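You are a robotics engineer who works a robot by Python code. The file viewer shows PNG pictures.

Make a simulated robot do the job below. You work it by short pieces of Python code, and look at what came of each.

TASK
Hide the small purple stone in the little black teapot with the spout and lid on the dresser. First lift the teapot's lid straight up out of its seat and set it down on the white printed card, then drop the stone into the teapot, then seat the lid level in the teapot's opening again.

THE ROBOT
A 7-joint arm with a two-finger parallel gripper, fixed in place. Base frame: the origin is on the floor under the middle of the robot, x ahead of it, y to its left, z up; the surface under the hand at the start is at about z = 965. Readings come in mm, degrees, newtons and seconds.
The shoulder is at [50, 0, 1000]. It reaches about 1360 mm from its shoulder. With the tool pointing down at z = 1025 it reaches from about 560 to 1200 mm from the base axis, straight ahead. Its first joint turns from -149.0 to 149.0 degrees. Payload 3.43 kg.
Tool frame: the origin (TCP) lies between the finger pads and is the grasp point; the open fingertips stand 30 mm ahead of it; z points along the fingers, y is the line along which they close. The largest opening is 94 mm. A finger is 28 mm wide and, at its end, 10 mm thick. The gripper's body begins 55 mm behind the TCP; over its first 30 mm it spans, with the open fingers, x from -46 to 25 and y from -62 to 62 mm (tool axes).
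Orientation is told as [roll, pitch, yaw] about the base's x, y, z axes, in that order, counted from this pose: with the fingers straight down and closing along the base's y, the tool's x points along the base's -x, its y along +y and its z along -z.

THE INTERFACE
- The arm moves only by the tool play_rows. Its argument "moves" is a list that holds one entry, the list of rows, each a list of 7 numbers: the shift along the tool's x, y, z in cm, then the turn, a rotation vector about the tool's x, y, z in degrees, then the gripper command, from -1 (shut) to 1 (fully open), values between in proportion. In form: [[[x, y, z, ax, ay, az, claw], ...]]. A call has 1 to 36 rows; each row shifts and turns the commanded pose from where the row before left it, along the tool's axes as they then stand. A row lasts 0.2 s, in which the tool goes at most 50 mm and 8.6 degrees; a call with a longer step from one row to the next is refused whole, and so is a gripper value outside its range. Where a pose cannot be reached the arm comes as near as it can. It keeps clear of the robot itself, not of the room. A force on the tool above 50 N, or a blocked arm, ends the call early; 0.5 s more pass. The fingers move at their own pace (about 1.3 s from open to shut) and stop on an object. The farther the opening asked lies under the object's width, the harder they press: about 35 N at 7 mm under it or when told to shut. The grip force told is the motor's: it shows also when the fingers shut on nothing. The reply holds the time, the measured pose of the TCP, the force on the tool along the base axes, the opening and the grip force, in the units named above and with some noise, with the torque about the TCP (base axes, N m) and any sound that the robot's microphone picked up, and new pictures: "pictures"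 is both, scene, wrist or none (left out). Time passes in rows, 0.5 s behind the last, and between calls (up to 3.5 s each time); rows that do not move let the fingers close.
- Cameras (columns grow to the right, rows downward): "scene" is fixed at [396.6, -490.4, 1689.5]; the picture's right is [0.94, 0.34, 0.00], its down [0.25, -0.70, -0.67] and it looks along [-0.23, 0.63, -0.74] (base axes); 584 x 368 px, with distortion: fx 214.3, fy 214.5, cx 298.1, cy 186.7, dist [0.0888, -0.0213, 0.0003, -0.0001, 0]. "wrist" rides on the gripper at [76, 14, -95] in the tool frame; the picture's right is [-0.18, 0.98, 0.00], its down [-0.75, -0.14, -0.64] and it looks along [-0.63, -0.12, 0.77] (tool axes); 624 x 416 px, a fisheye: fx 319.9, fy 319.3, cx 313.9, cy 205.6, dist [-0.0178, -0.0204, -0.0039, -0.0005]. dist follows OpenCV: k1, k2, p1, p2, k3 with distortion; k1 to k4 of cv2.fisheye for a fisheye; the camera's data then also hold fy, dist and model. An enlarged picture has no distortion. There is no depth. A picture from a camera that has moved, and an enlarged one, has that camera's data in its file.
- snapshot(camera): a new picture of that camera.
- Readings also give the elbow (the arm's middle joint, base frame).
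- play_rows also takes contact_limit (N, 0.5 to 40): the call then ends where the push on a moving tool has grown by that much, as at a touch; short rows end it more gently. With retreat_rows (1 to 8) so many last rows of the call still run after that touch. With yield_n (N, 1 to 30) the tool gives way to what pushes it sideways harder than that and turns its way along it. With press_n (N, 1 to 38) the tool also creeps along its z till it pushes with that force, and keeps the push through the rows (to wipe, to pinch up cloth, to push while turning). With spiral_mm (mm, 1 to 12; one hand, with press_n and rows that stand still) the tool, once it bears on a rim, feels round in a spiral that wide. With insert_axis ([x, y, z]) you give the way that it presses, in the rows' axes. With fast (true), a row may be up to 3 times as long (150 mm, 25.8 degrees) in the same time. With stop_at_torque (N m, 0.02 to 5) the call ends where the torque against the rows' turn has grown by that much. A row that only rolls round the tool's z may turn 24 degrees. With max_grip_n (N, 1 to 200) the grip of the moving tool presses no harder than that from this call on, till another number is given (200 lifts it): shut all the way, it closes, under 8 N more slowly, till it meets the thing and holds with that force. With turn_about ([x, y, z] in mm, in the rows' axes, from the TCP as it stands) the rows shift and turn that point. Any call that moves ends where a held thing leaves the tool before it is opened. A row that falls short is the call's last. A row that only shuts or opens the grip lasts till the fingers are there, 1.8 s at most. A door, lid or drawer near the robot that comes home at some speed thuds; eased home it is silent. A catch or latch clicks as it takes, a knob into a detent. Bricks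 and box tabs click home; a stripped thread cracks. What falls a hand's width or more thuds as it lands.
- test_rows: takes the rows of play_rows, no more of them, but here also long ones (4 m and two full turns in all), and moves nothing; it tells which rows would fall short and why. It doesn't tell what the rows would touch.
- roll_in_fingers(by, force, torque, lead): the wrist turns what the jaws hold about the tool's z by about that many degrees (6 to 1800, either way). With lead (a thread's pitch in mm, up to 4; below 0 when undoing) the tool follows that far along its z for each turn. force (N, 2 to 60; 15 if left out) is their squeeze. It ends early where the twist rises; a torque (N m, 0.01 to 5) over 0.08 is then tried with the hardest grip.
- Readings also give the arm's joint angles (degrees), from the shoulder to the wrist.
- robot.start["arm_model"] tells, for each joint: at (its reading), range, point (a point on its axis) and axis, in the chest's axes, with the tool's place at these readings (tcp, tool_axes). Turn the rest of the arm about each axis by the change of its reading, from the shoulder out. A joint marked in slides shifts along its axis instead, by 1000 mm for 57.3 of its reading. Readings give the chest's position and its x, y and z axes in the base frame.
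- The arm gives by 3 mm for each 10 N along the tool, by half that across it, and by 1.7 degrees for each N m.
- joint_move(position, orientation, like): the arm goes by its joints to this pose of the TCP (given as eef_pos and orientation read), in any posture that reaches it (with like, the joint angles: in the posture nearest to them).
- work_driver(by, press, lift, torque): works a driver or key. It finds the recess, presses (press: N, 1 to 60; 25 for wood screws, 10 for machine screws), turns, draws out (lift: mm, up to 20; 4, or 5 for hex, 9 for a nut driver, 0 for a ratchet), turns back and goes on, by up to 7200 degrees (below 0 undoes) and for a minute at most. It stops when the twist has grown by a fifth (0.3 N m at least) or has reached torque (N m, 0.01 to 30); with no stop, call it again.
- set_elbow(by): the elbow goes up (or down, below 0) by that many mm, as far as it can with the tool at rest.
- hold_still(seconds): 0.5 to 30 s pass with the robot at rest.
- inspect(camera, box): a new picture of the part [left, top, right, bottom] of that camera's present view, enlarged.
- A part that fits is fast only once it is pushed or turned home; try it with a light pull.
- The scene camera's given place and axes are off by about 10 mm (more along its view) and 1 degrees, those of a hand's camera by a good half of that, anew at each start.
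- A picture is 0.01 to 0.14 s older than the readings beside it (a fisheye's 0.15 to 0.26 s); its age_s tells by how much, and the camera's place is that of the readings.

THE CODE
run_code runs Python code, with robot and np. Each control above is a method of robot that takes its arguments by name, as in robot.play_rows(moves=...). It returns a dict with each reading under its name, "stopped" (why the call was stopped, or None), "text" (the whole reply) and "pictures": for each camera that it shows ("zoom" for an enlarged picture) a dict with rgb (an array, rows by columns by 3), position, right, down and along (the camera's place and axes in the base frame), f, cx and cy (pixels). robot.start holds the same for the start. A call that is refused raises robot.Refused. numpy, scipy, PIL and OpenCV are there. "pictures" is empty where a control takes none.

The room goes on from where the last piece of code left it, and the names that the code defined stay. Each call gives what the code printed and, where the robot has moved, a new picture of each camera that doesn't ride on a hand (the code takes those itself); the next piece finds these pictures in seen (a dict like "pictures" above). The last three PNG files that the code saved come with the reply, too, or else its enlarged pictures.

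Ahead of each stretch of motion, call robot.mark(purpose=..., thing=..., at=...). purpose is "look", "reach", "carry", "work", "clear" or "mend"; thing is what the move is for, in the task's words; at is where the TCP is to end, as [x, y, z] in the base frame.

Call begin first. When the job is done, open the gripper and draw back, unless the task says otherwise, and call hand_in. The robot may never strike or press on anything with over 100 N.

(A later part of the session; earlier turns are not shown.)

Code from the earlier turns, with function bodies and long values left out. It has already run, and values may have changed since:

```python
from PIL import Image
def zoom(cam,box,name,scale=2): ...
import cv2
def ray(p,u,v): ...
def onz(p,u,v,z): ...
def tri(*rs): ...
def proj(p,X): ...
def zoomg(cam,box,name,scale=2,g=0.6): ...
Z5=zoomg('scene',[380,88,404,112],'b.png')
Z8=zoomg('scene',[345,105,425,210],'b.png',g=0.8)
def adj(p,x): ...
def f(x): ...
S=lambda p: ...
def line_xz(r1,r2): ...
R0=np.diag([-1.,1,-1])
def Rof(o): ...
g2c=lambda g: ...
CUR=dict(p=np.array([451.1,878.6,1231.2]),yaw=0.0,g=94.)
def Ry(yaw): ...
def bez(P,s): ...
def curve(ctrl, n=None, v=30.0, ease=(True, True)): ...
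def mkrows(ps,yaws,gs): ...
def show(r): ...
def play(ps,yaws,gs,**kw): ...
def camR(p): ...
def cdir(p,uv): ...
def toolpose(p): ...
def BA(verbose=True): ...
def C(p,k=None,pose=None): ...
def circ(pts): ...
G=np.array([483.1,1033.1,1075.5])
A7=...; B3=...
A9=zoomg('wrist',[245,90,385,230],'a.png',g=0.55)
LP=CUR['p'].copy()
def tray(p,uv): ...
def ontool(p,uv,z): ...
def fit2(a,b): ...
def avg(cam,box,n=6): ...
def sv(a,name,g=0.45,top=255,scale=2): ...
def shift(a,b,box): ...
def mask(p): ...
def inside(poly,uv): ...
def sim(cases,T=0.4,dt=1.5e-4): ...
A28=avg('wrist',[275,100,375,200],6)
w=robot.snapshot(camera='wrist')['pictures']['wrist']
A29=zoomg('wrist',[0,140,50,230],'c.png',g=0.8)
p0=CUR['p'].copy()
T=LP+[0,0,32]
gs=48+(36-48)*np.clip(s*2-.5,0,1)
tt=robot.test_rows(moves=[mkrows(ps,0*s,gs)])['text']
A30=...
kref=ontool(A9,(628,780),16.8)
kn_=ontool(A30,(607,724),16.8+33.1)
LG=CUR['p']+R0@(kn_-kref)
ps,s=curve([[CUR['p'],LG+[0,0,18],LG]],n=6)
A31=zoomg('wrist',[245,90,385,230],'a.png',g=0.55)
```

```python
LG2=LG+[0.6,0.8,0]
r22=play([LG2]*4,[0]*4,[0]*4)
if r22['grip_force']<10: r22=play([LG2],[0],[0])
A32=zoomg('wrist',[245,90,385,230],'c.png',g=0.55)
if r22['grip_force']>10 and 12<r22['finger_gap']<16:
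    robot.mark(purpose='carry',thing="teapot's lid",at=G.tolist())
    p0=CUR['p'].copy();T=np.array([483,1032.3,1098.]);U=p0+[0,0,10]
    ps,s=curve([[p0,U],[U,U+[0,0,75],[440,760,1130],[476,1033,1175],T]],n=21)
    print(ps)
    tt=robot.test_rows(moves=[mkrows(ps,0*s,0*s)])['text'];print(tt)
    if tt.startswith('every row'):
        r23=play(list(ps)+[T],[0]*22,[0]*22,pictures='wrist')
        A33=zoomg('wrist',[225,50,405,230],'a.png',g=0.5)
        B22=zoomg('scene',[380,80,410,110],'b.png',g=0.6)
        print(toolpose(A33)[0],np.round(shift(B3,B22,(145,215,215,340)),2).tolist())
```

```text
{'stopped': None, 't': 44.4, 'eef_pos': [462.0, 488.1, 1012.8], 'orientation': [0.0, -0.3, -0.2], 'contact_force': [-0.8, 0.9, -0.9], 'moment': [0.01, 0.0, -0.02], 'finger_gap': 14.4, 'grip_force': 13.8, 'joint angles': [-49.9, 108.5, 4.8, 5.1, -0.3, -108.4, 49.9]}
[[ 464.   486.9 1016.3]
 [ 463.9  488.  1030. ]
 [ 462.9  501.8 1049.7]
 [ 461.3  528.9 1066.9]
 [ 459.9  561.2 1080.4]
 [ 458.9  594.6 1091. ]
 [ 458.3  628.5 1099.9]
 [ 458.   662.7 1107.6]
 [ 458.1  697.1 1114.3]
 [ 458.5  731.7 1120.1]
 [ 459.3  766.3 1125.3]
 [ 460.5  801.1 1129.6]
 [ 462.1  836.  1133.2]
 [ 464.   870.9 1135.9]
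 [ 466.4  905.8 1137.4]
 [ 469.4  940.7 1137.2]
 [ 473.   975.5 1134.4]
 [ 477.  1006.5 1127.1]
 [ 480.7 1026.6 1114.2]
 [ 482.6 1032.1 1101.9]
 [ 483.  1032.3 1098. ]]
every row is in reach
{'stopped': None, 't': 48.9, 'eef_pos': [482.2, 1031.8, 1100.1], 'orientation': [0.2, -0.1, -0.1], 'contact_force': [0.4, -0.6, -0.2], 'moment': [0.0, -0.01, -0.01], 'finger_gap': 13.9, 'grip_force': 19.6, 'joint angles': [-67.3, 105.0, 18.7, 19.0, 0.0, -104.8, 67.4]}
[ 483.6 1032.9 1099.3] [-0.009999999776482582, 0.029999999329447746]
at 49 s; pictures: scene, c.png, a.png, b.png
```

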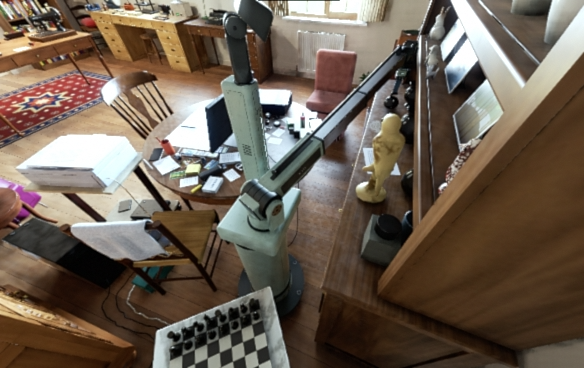

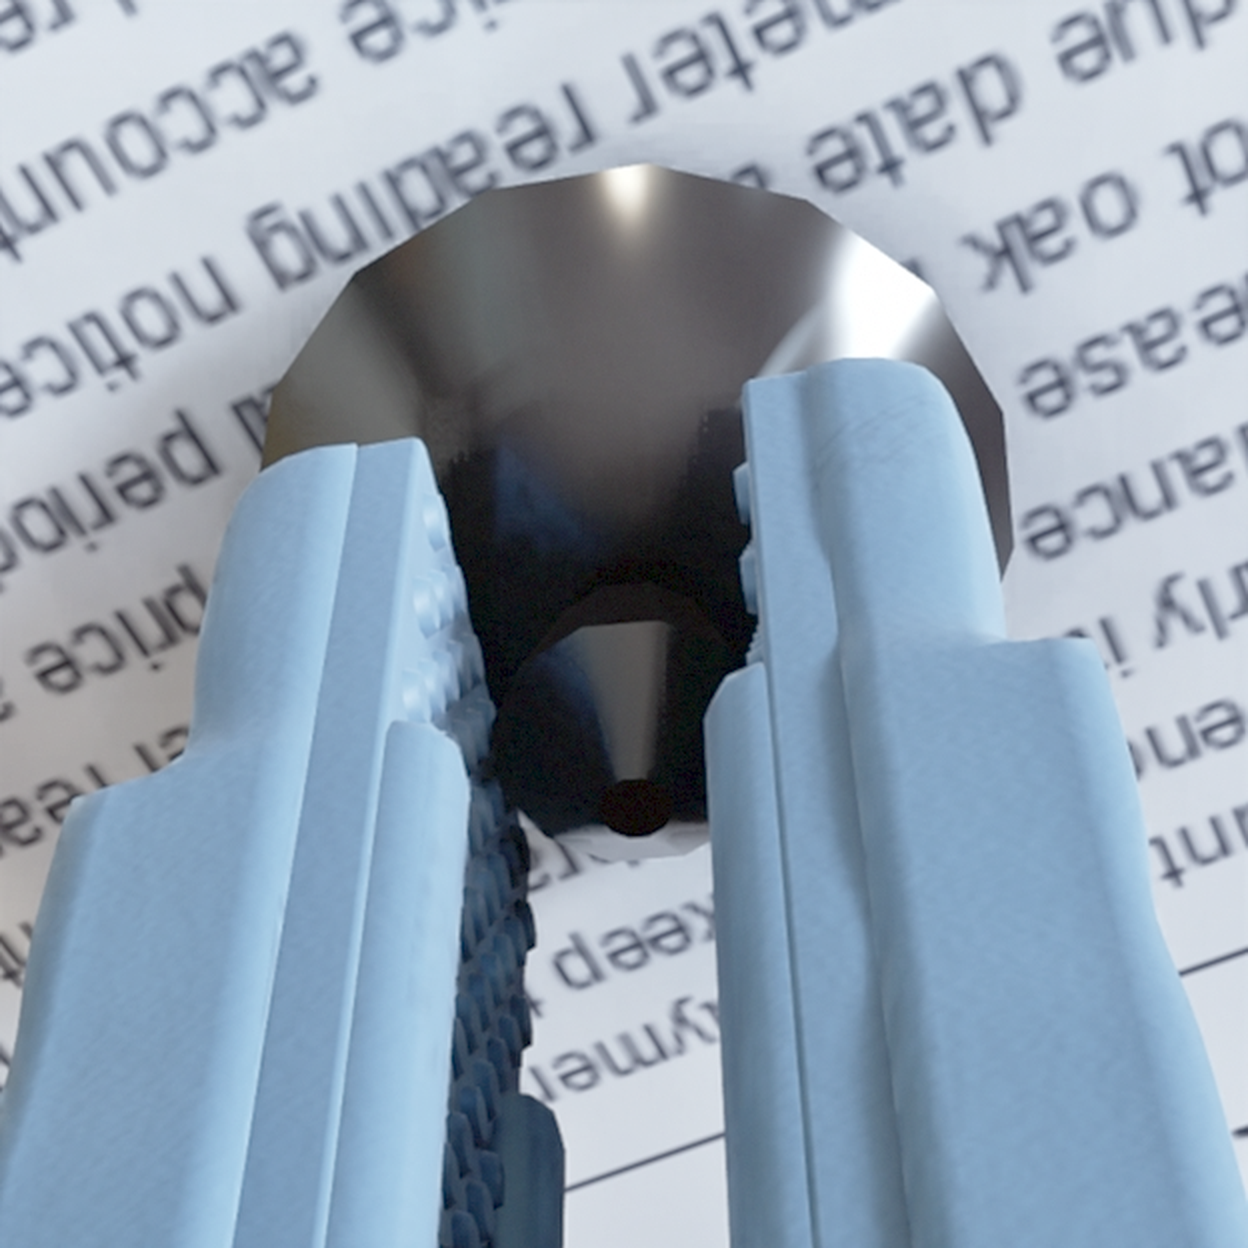

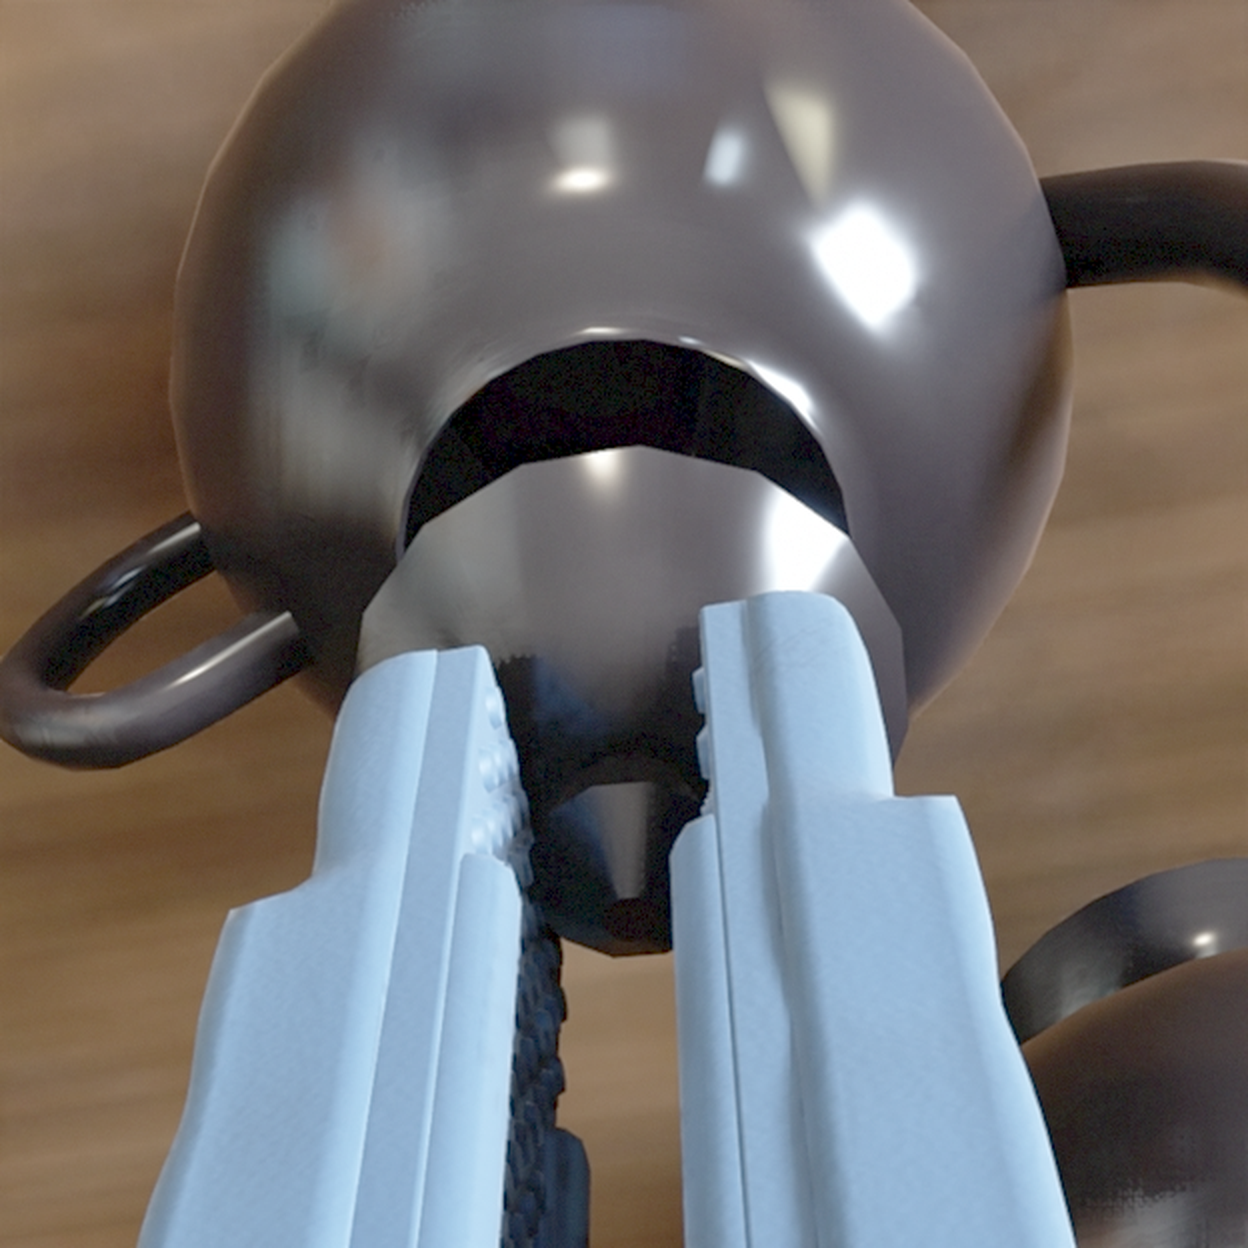

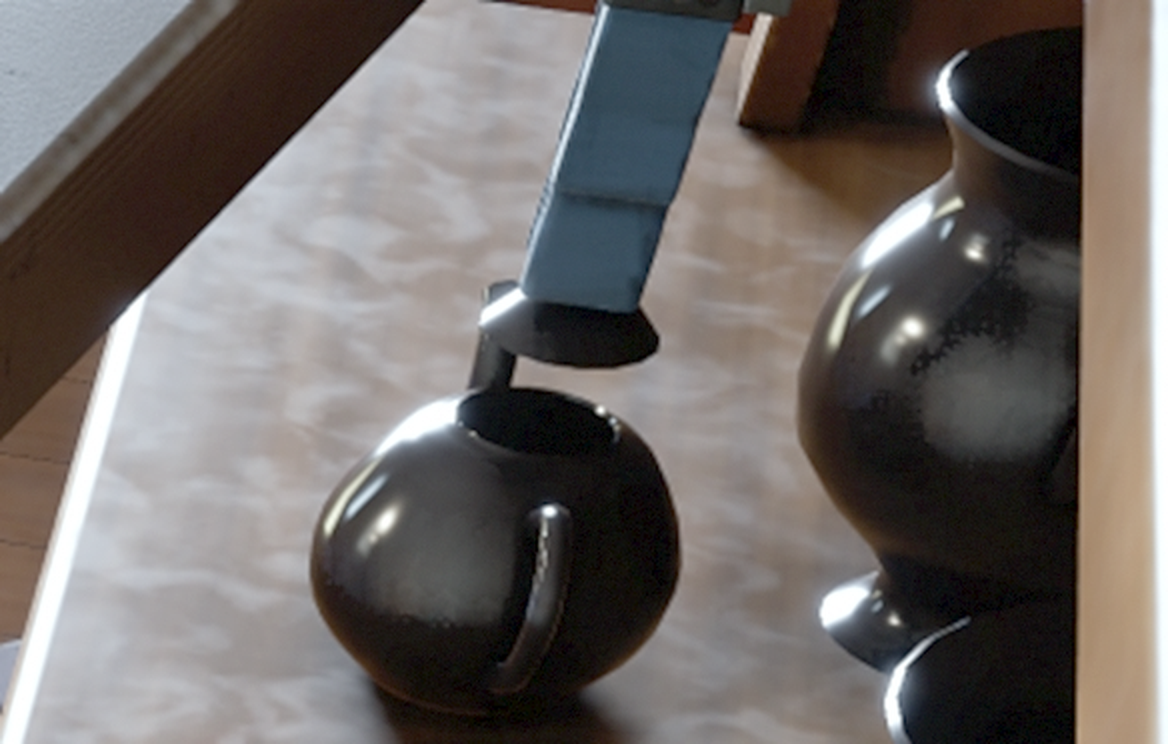

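```python
A34=avg('wrist',[260,85,370,195],3); sv(A34['rgbf'],'a.png',g=0.5)
from scipy.ndimage import map_coordinates, gaussian_filter
def toolcam(p): return C(p,pose=(np.zeros(3),np.eye(3)))
def rimfit(p,z,c0,R0_,angs,sign,w=1.6):
    g=gaussian_filter((p.get('rgbf',p['rgb']).astype(float).mean(2)/255)**.5,0.8);cam=toolcam(p);c=np.array(c0,float);R=R0_
    for it in range(3):
        out=[]
        for a in np.radians(angs):
            rs_=np.linspace(R-w,R+w,65);X=np.c_[c[0]+rs_*np.cos(a),c[1]+rs_*np.sin(a),0*rs_+z];uv=proj(cam,X)
            pr=map_coordinates(g,[uv[:,1],uv[:,0]],order=1);i=np.argmax(sign*np.gradient(gaussian_filter(pr,1.5)));out.append(X[i])
        c,R=circ(out)
    return np.round(c,2).tolist(),round(R,2),round(float(np.std(np.linalg.norm(np.array(out)[:,:2]-c,axis=1))),2)
an=np.arange(-72,62,3)
print('A7 pot',rimfit(A7,1117.7-1032,(0,0),20,an,1))
print('A9 lid',rimfit(A9,43.5,(0,0),22,np.arange(-75,70,3),1))
print('A32 lid',rimfit(A32,43.2,(-1,0),22,np.arange(-68,68,3),1))
print('A34 pot',rimfit(A34,1099.3-1032,(0,0),20,an,1))
print('A34 lid',rimfit(A34,43.2,(-1,0),22,np.arange(-45,45,3),-1),'A7 lid',rimfit(A7,43.5,(0,0),22,np.arange(-45,45,3),-1))
print('lid vertices',np.round(ontool(A7,(636,478),43.5),2).tolist(),np.round(ontool(A33,(640,446),43.2),2).tolist(),np.round(ontool(A32,(648,164),43.2),2).tolist())
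```

```text
A7 pot ([0.06, -0.06], np.float64(20.05), 0.13)
A9 lid ([0.35, 0.36], np.float64(22.08), 0.59)
A32 lid ([-1.75, 0.09], np.float64(22.52), 0.45)
A34 pot ([0.9, 0.2], np.float64(19.69), 0.17)
A34 lid ([-1.22, 0.02], np.float64(22.07), 0.13) A7 lid ([0.44, 0.06], np.float64(21.84), 0.13)
lid vertices [21.89, 4.78, 43.5] [20.55, 4.73, 43.2] [20.49, 4.82, 43.2]
at 49 s; pictures: a.png
```

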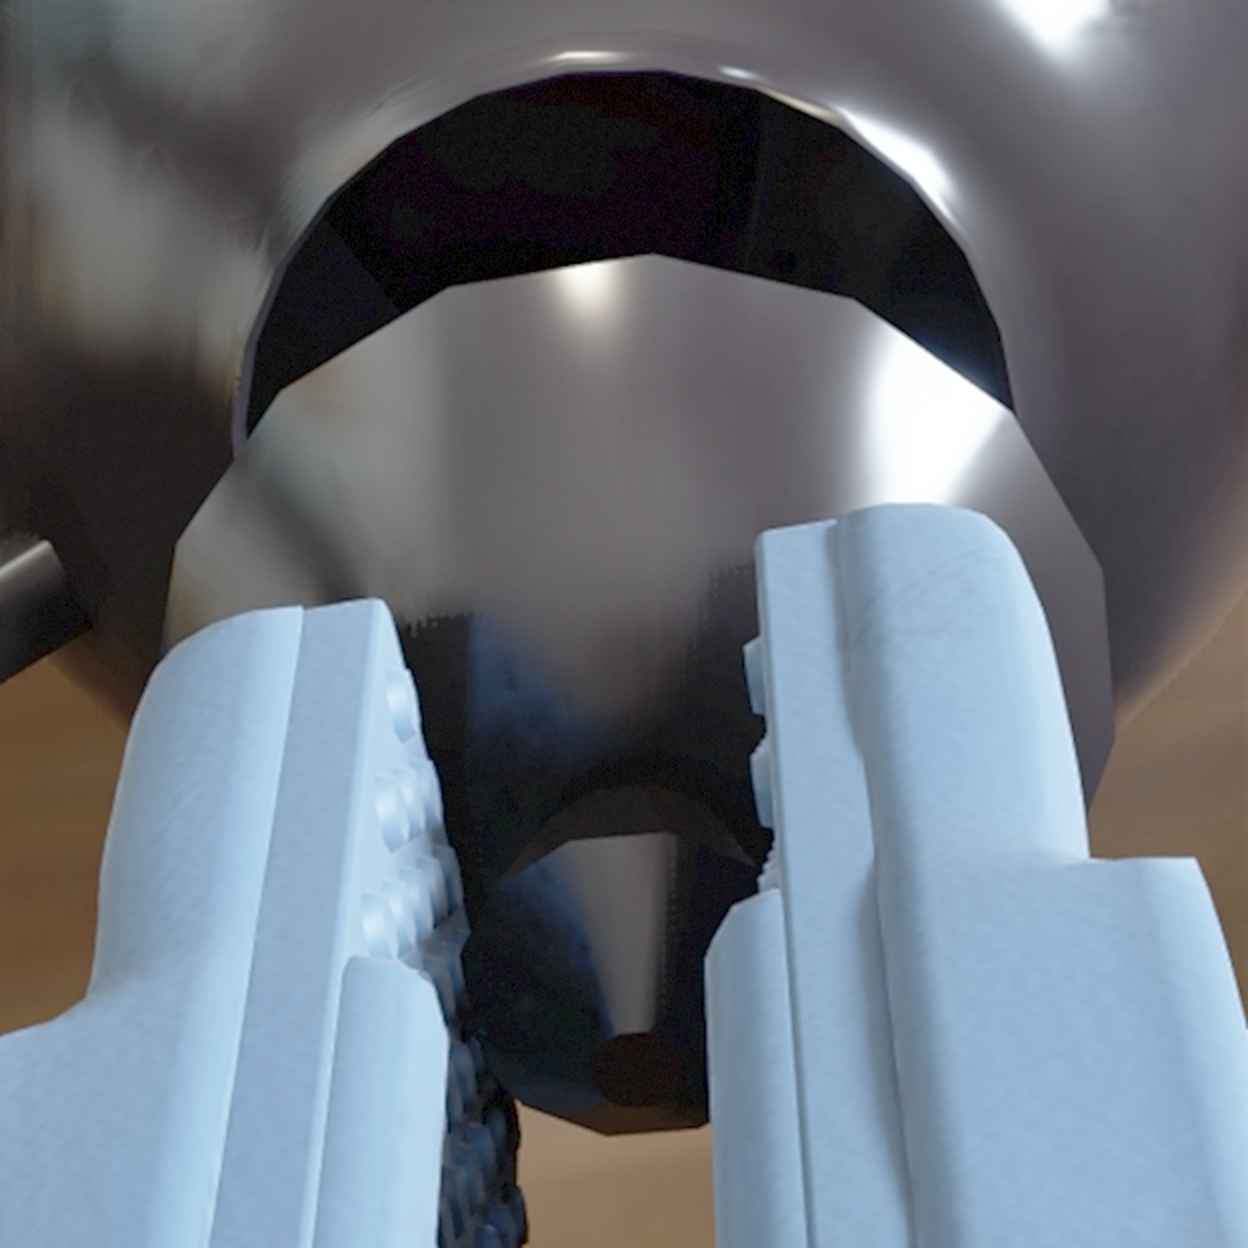

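```python
T=np.array([481.3,1032.5,1084.])
ps,s=curve([[CUR['p'],T+[0,0,8],T]],n=5)
r24=play(ps,0*s,0*s,contact_limit=3,pictures='wrist')
A35=avg('wrist',[255,80,375,200],3); sv(A35['rgbf'],'a.png',g=0.5)
B23=zoomg('scene',[380,80,410,110],'b.png',g=0.6)
print(toolpose(A35)[0])
```

```text
{'stopped': None, 't': 50.3, 'eef_pos': [482.5, 1033.3, 1085.8], 'orientation': [0.3, -0.1, -0.2], 'contact_force': [0.1, 0.1, -0.3], 'moment': [0.03, -0.02, 0.02], 'finger_gap': 13.9, 'grip_force': 19.9, 'joint angles': [-67.4, 104.3, 18.6, 18.9, 0.0, -104.1, 67.5]}
[ 481.3 1034.2 1086.5]
at 50 s; pictures: scene, a.png, b.png
```

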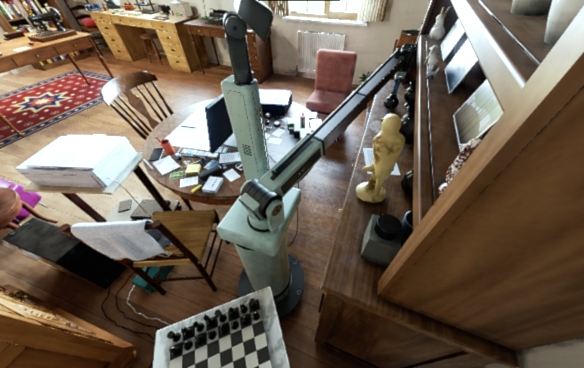

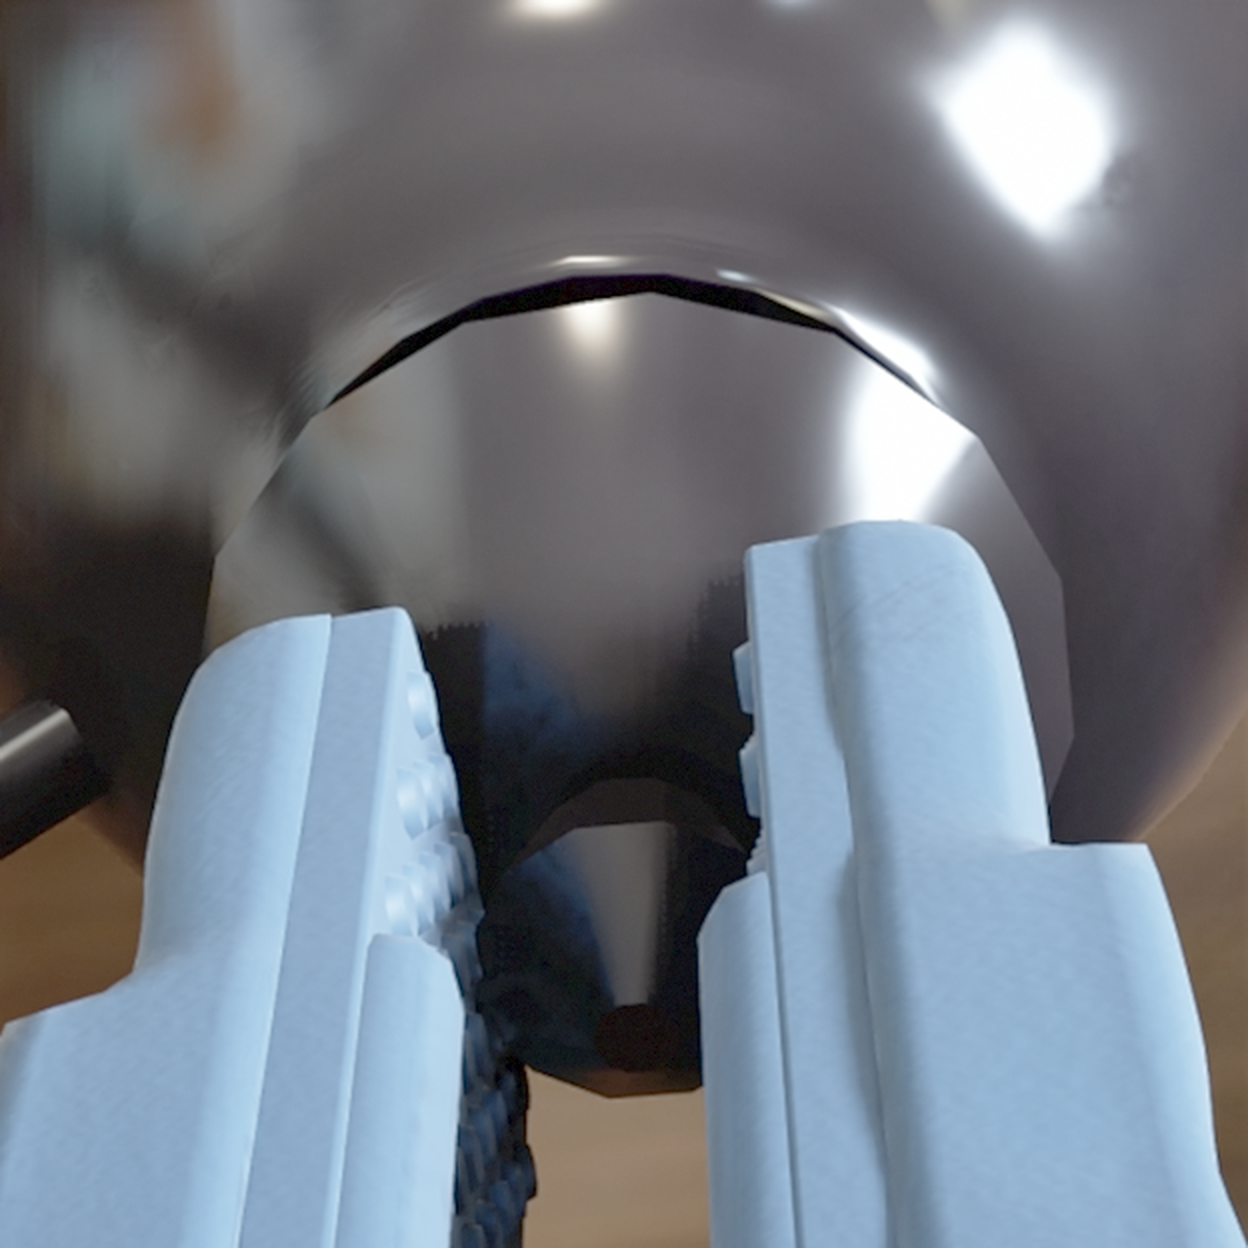

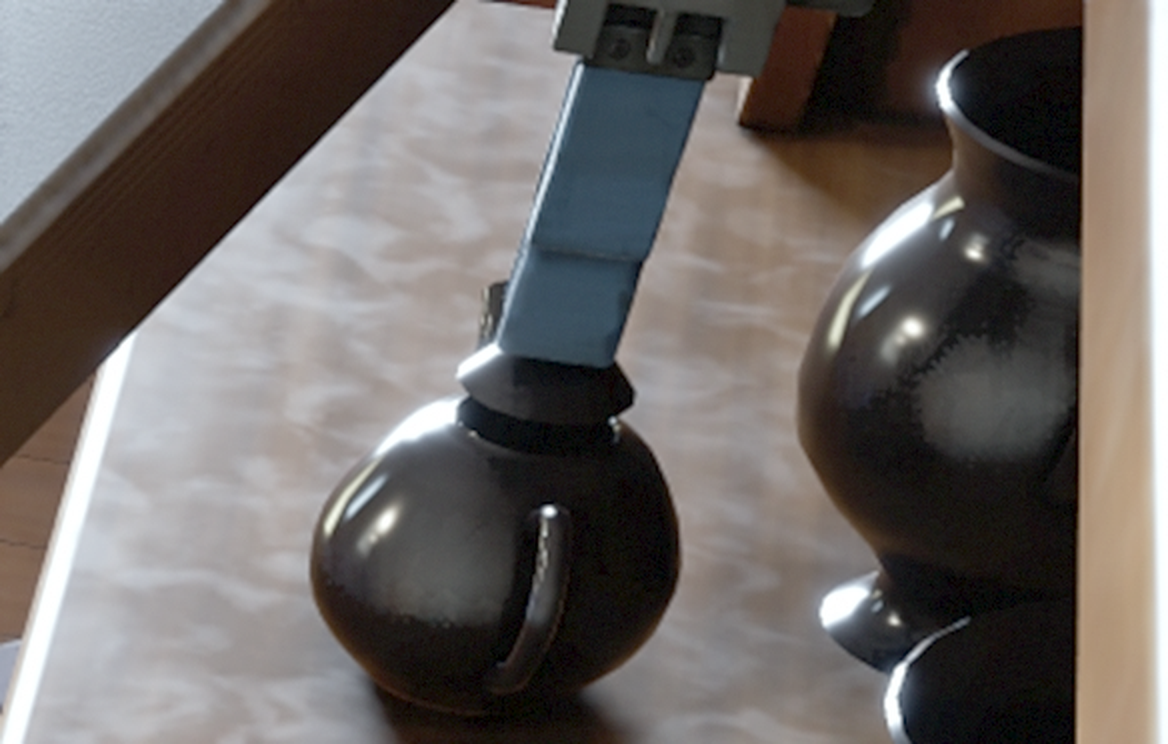

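```python
v35=np.array([ontool(A35,uv,1085.7-1032) for uv in[(570,277),(665,274),(752,289),(835,323),(480,300)]])
v34=np.array([ontool(A34,uv,1099.3-1032) for uv in[(563,72),(662,69),(757,87),(845,122),(470,97)]])
print('rim shift in tool',np.round((v35-v34).mean(0),2).tolist())
def sx(p,uv):
    o,d=ray(S(p),uv[0]/2,uv[1]/2); return np.round(o+d*(1033.3-o[1])/d[1],2).tolist()
print('lifted',sx(B3,(588,261)),'hover',sx(B22,(570,333)),'now',sx(B23,(546.5,386)),'mouth',sx(B22,(537.5,421.5)),'seated',sx(Z5,(609,291)))
```

```text
rim shift in tool [-2.58, -0.4, -13.6]
lifted [482.36, 1033.3, 1076.39] hover [483.44, 1033.3, 1058.08] now [481.82, 1033.3, 1044.02] mouth [482.33, 1033.3, 1034.72] seated [482.03, 1033.3, 1033.16]
at 50 s; pictures: none, as the robot has not moved
```

```python
zs=[1082,1080,1078.3,1076.8]+list(np.arange(1075.6,1069,-1.1))
ps=[np.array([481.7,1032.4,z]) for z in zs]
r25=play(ps,[0]*len(ps),[0]*len(ps),contact_limit=4,pictures='wrist')
A36=zoomg('wrist',[245,90,385,230],'a.png',g=0.55)
B24=zoomg('scene',[380,80,410,110],'b.png',g=0.6)
print(toolpose(A36)[0],np.round(shift(B3,B24,(145,230,215,340)),2).tolist())
```

```text
{'stopped': "stopped in row 10: the force on the tool changed by as much as was asked; the commanded pose now lies on the row's line, as far along as the tool got", 't': 52.8, 'eef_pos': [480.6, 1033.2, 1075.9], 'orientation': [0.2, -0.1, -0.2], 'contact_force': [-0.7, 0.2, 1.6], 'moment': [-0.02, 0.0, 0.03], 'finger_gap': 13.9, 'grip_force': 20.7, 'joint angles': [-67.3, 103.8, 18.5, 18.8, 0.0, -103.6, 67.5]}
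[ 482.7 1032.8 1075.3] [-0.0, 0.05999999865889549]
at 53 s; pictures: scene, a.png, b.png
```

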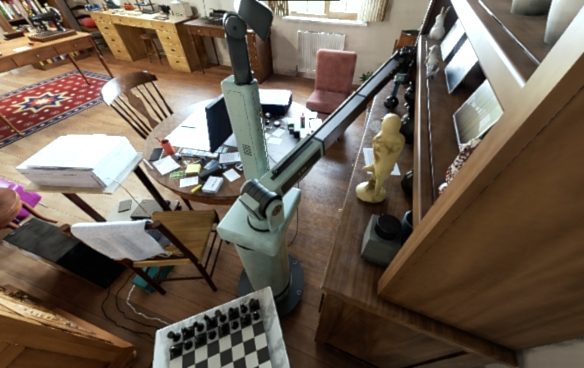

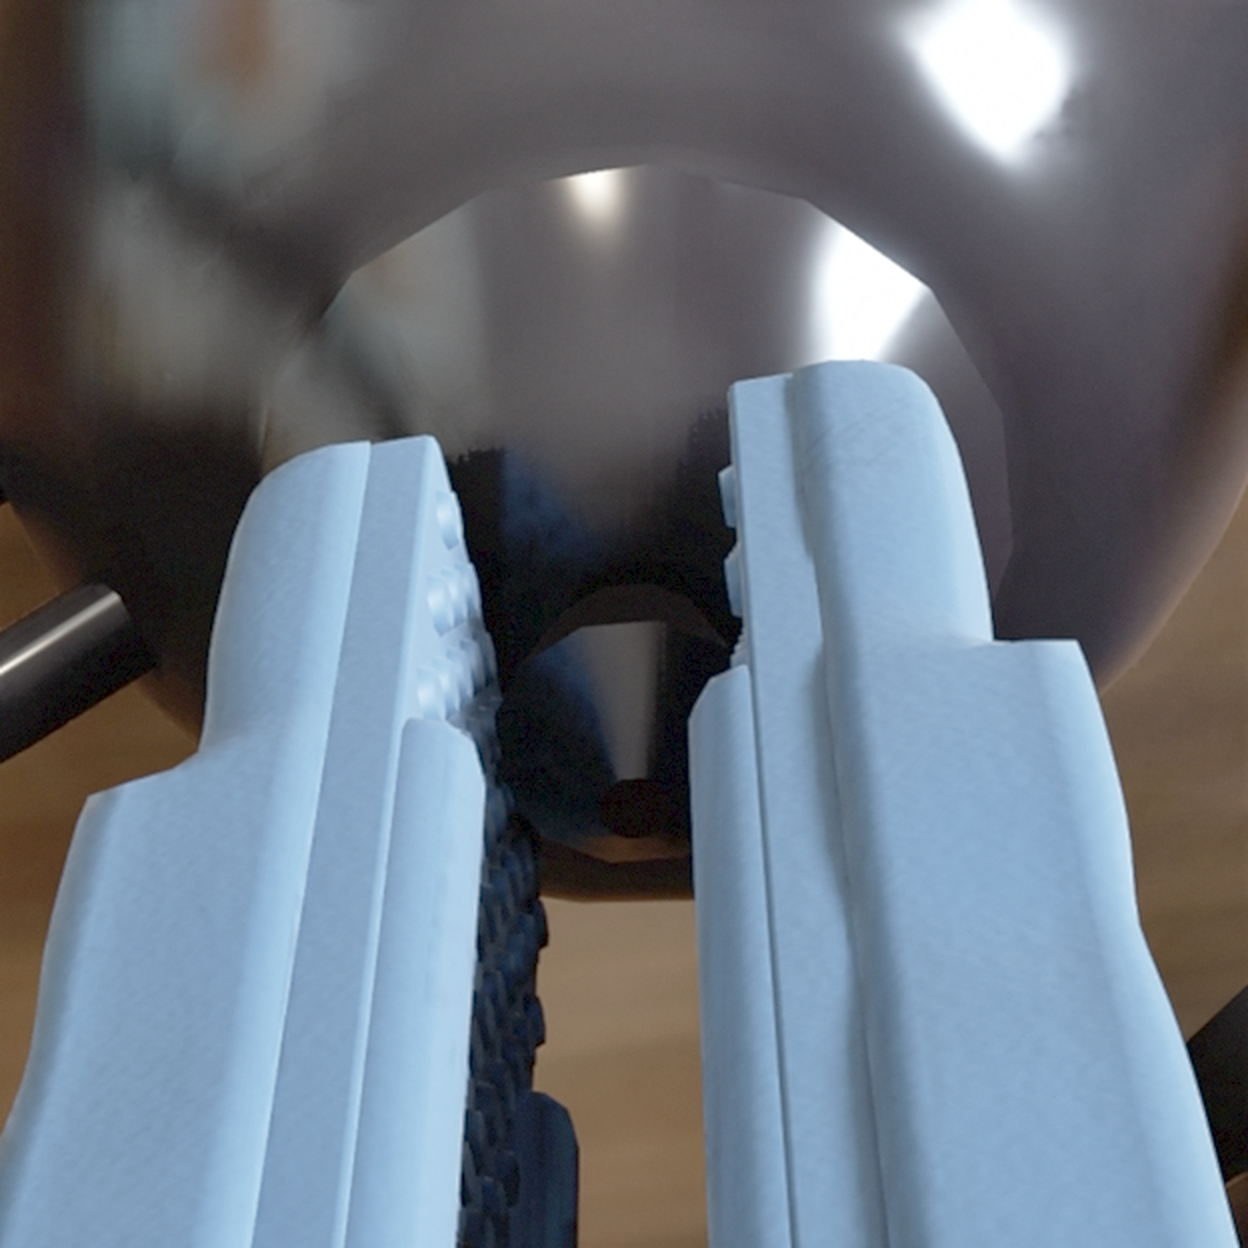

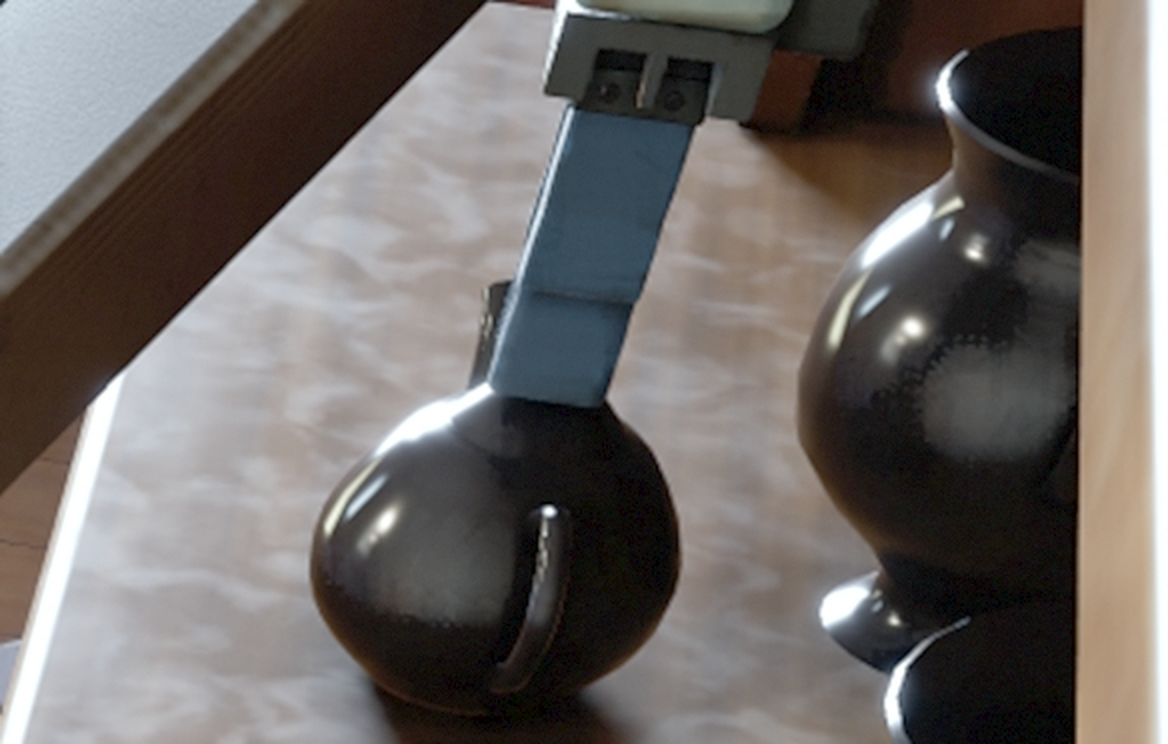

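```python
T=np.array([440,1000,1190.])
robot.mark(purpose='clear',thing="teapot's lid",at=T.tolist())
p0=CUR['p'].copy()
r26=play([p0],[0],[34])
if r26['finger_gap']>26:
    U=p0+[0,0,20]
    ps,s=curve([[p0,U],[U,U+[0,0,45],T]],n=8)
    r27=play(ps,0*s,34+60*s,pictures='wrist')
    Image.fromarray(r27['pictures']['wrist']['rgb']).resize((1248,832),Image.LANCZOS).save('a.png')
    B25=zoomg('scene',[380,88,404,112],'b.png')
    u,v=proj(r27['pictures']['wrist'],[483,1033,1030])[0]
    A37=zoomg('wrist',[int(u-50),int(v-50),int(u+50),int(v+50)],'c.png',g=0.55)
    print('knob shift px',np.round(shift(Z5,B25,(300,70,365,140)),2).tolist())
    B26=robot.inspect(camera='scene',box=[345,105,425,210])['pictures']['zoom']
    print('statue/card shift px',np.round(shift(Z8,B26,(190,130,380,350)),2).tolist())
```

```text
{'stopped': None, 't': 53.5, 'eef_pos': [480.6, 1033.2, 1075.9], 'orientation': [0.2, -0.1, -0.1], 'contact_force': [0.1, -0.2, 1.0], 'moment': [0.03, 0.02, 0.03], 'finger_gap': 33.9, 'grip_force': 0.0, 'joint angles': [-67.3, 103.8, 18.5, 18.8, 0.0, -103.6, 67.5]}
{'stopped': None, 't': 55.5, 'eef_pos': [441.9, 999.0, 1188.9], 'orientation': [0.0, -0.1, -0.2], 'contact_force': [0.1, -0.3, 0.2], 'moment': [0.02, -0.03, 0.0], 'finger_gap': 92.0, 'grip_force': 0.2, 'joint angles': [-68.6, 109.9, 18.2, 18.5, -0.1, -109.9, 68.8]}
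knob shift px [0.8700000047683716, 0.10999999940395355]
statue/card shift px [0.0, -0.009999999776482582]
at 56 s; pictures: scene, a.png, b.png, c.png
```

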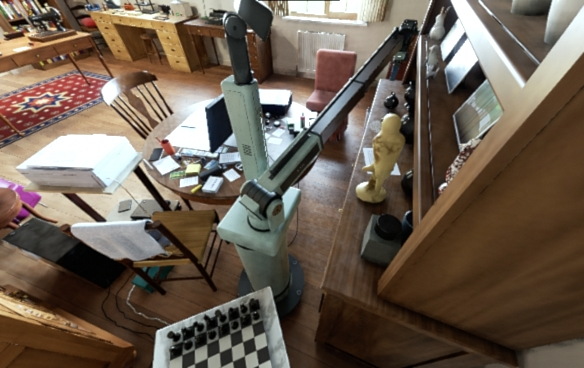

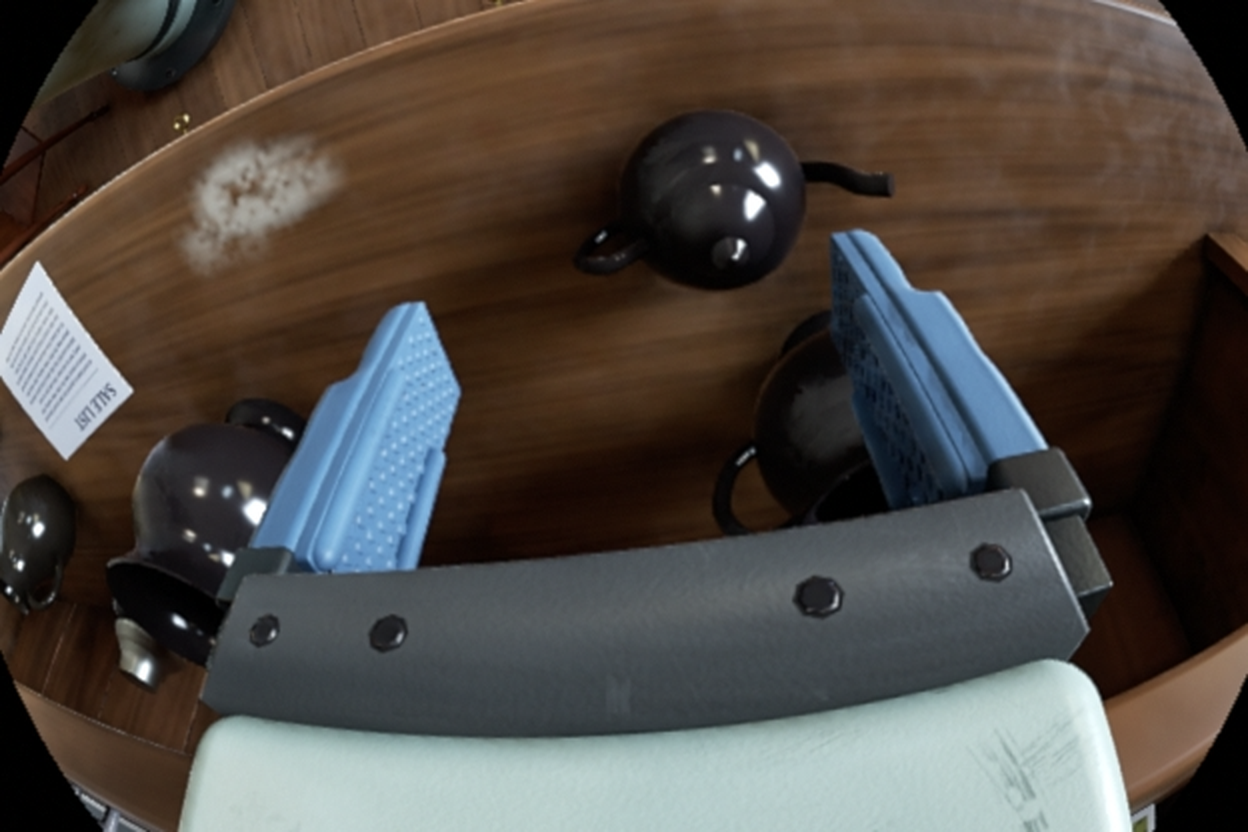

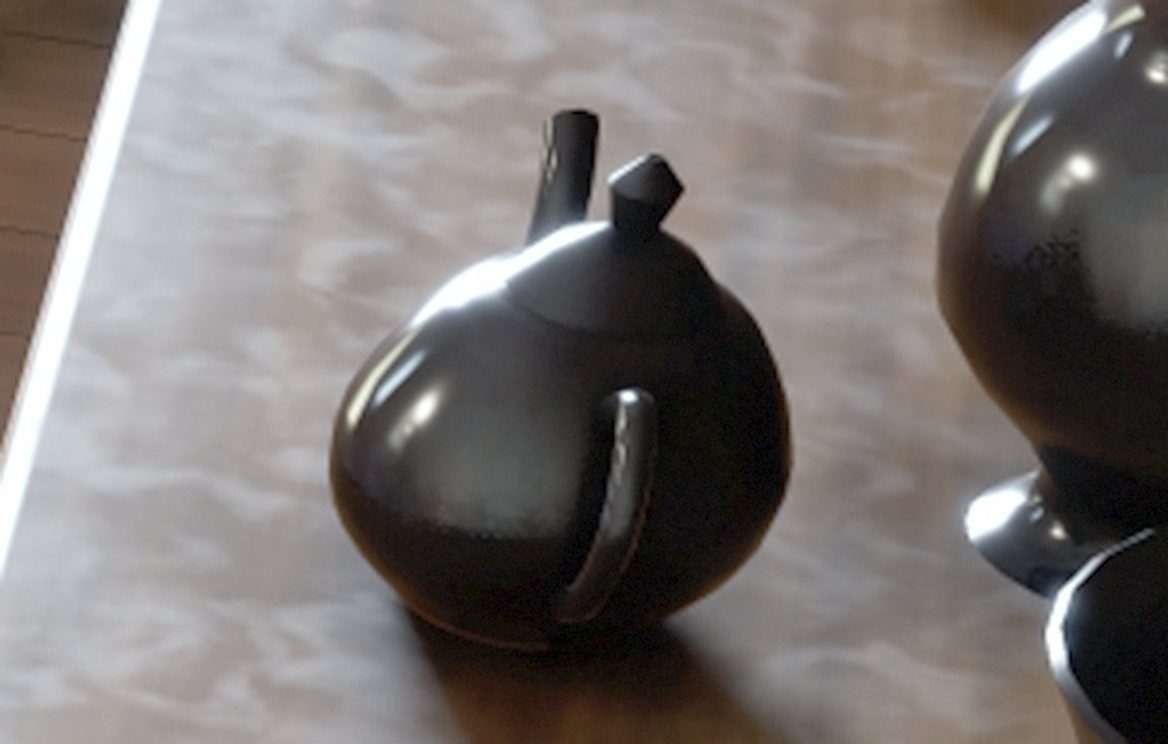

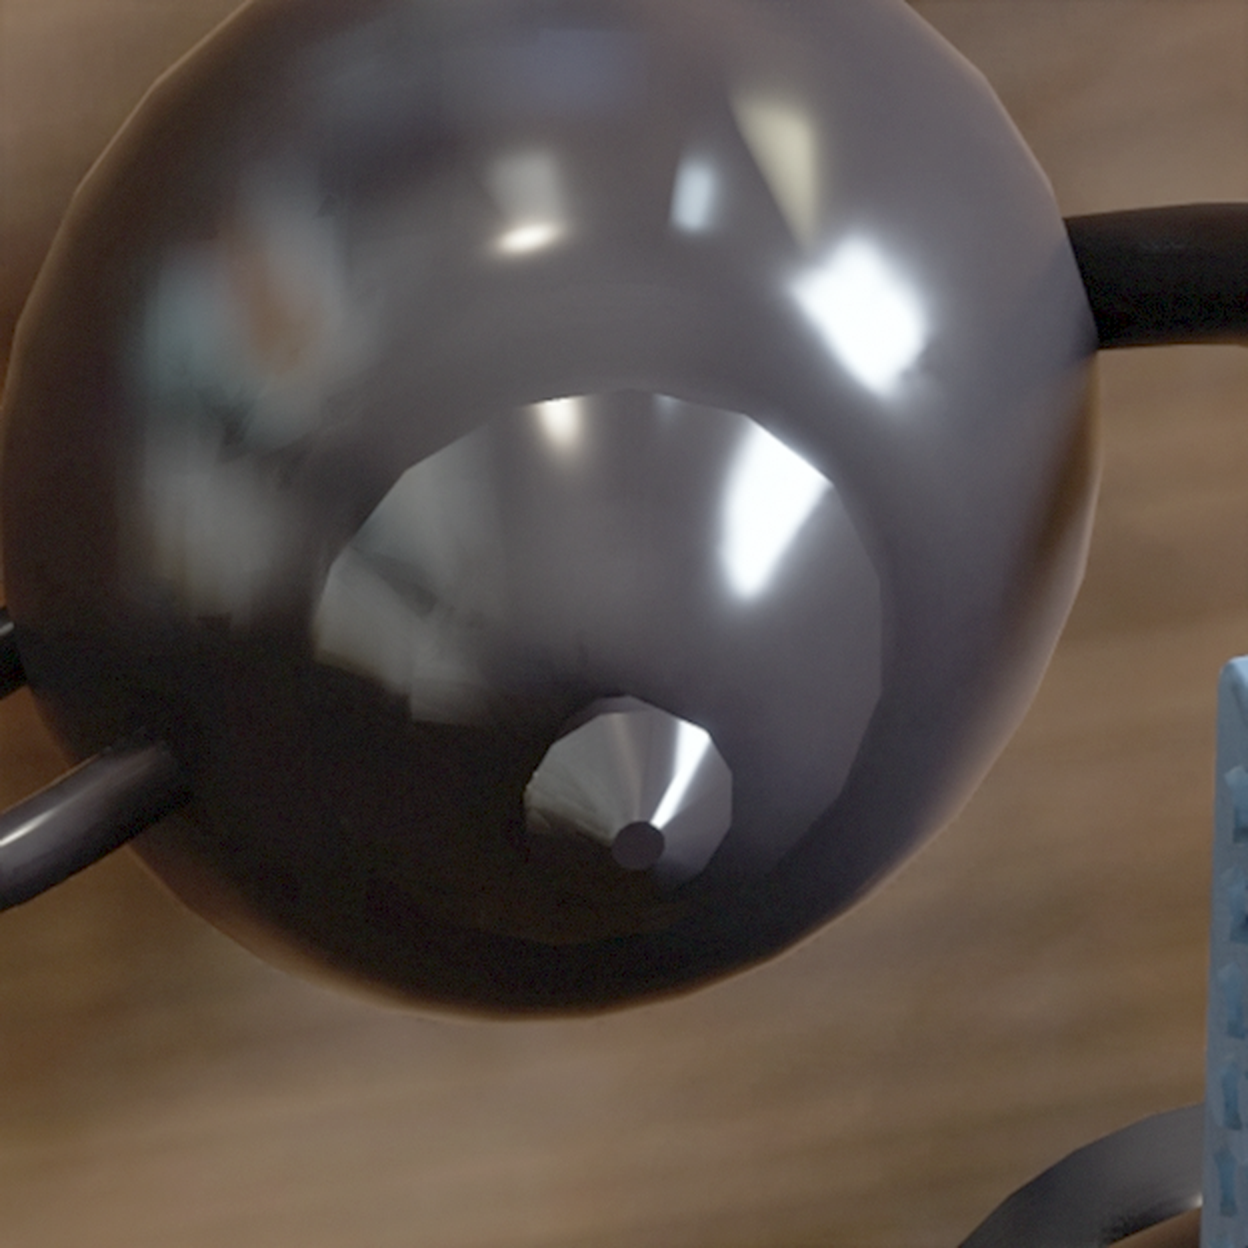

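Request:
hand_in()

```text
Handed in.
```

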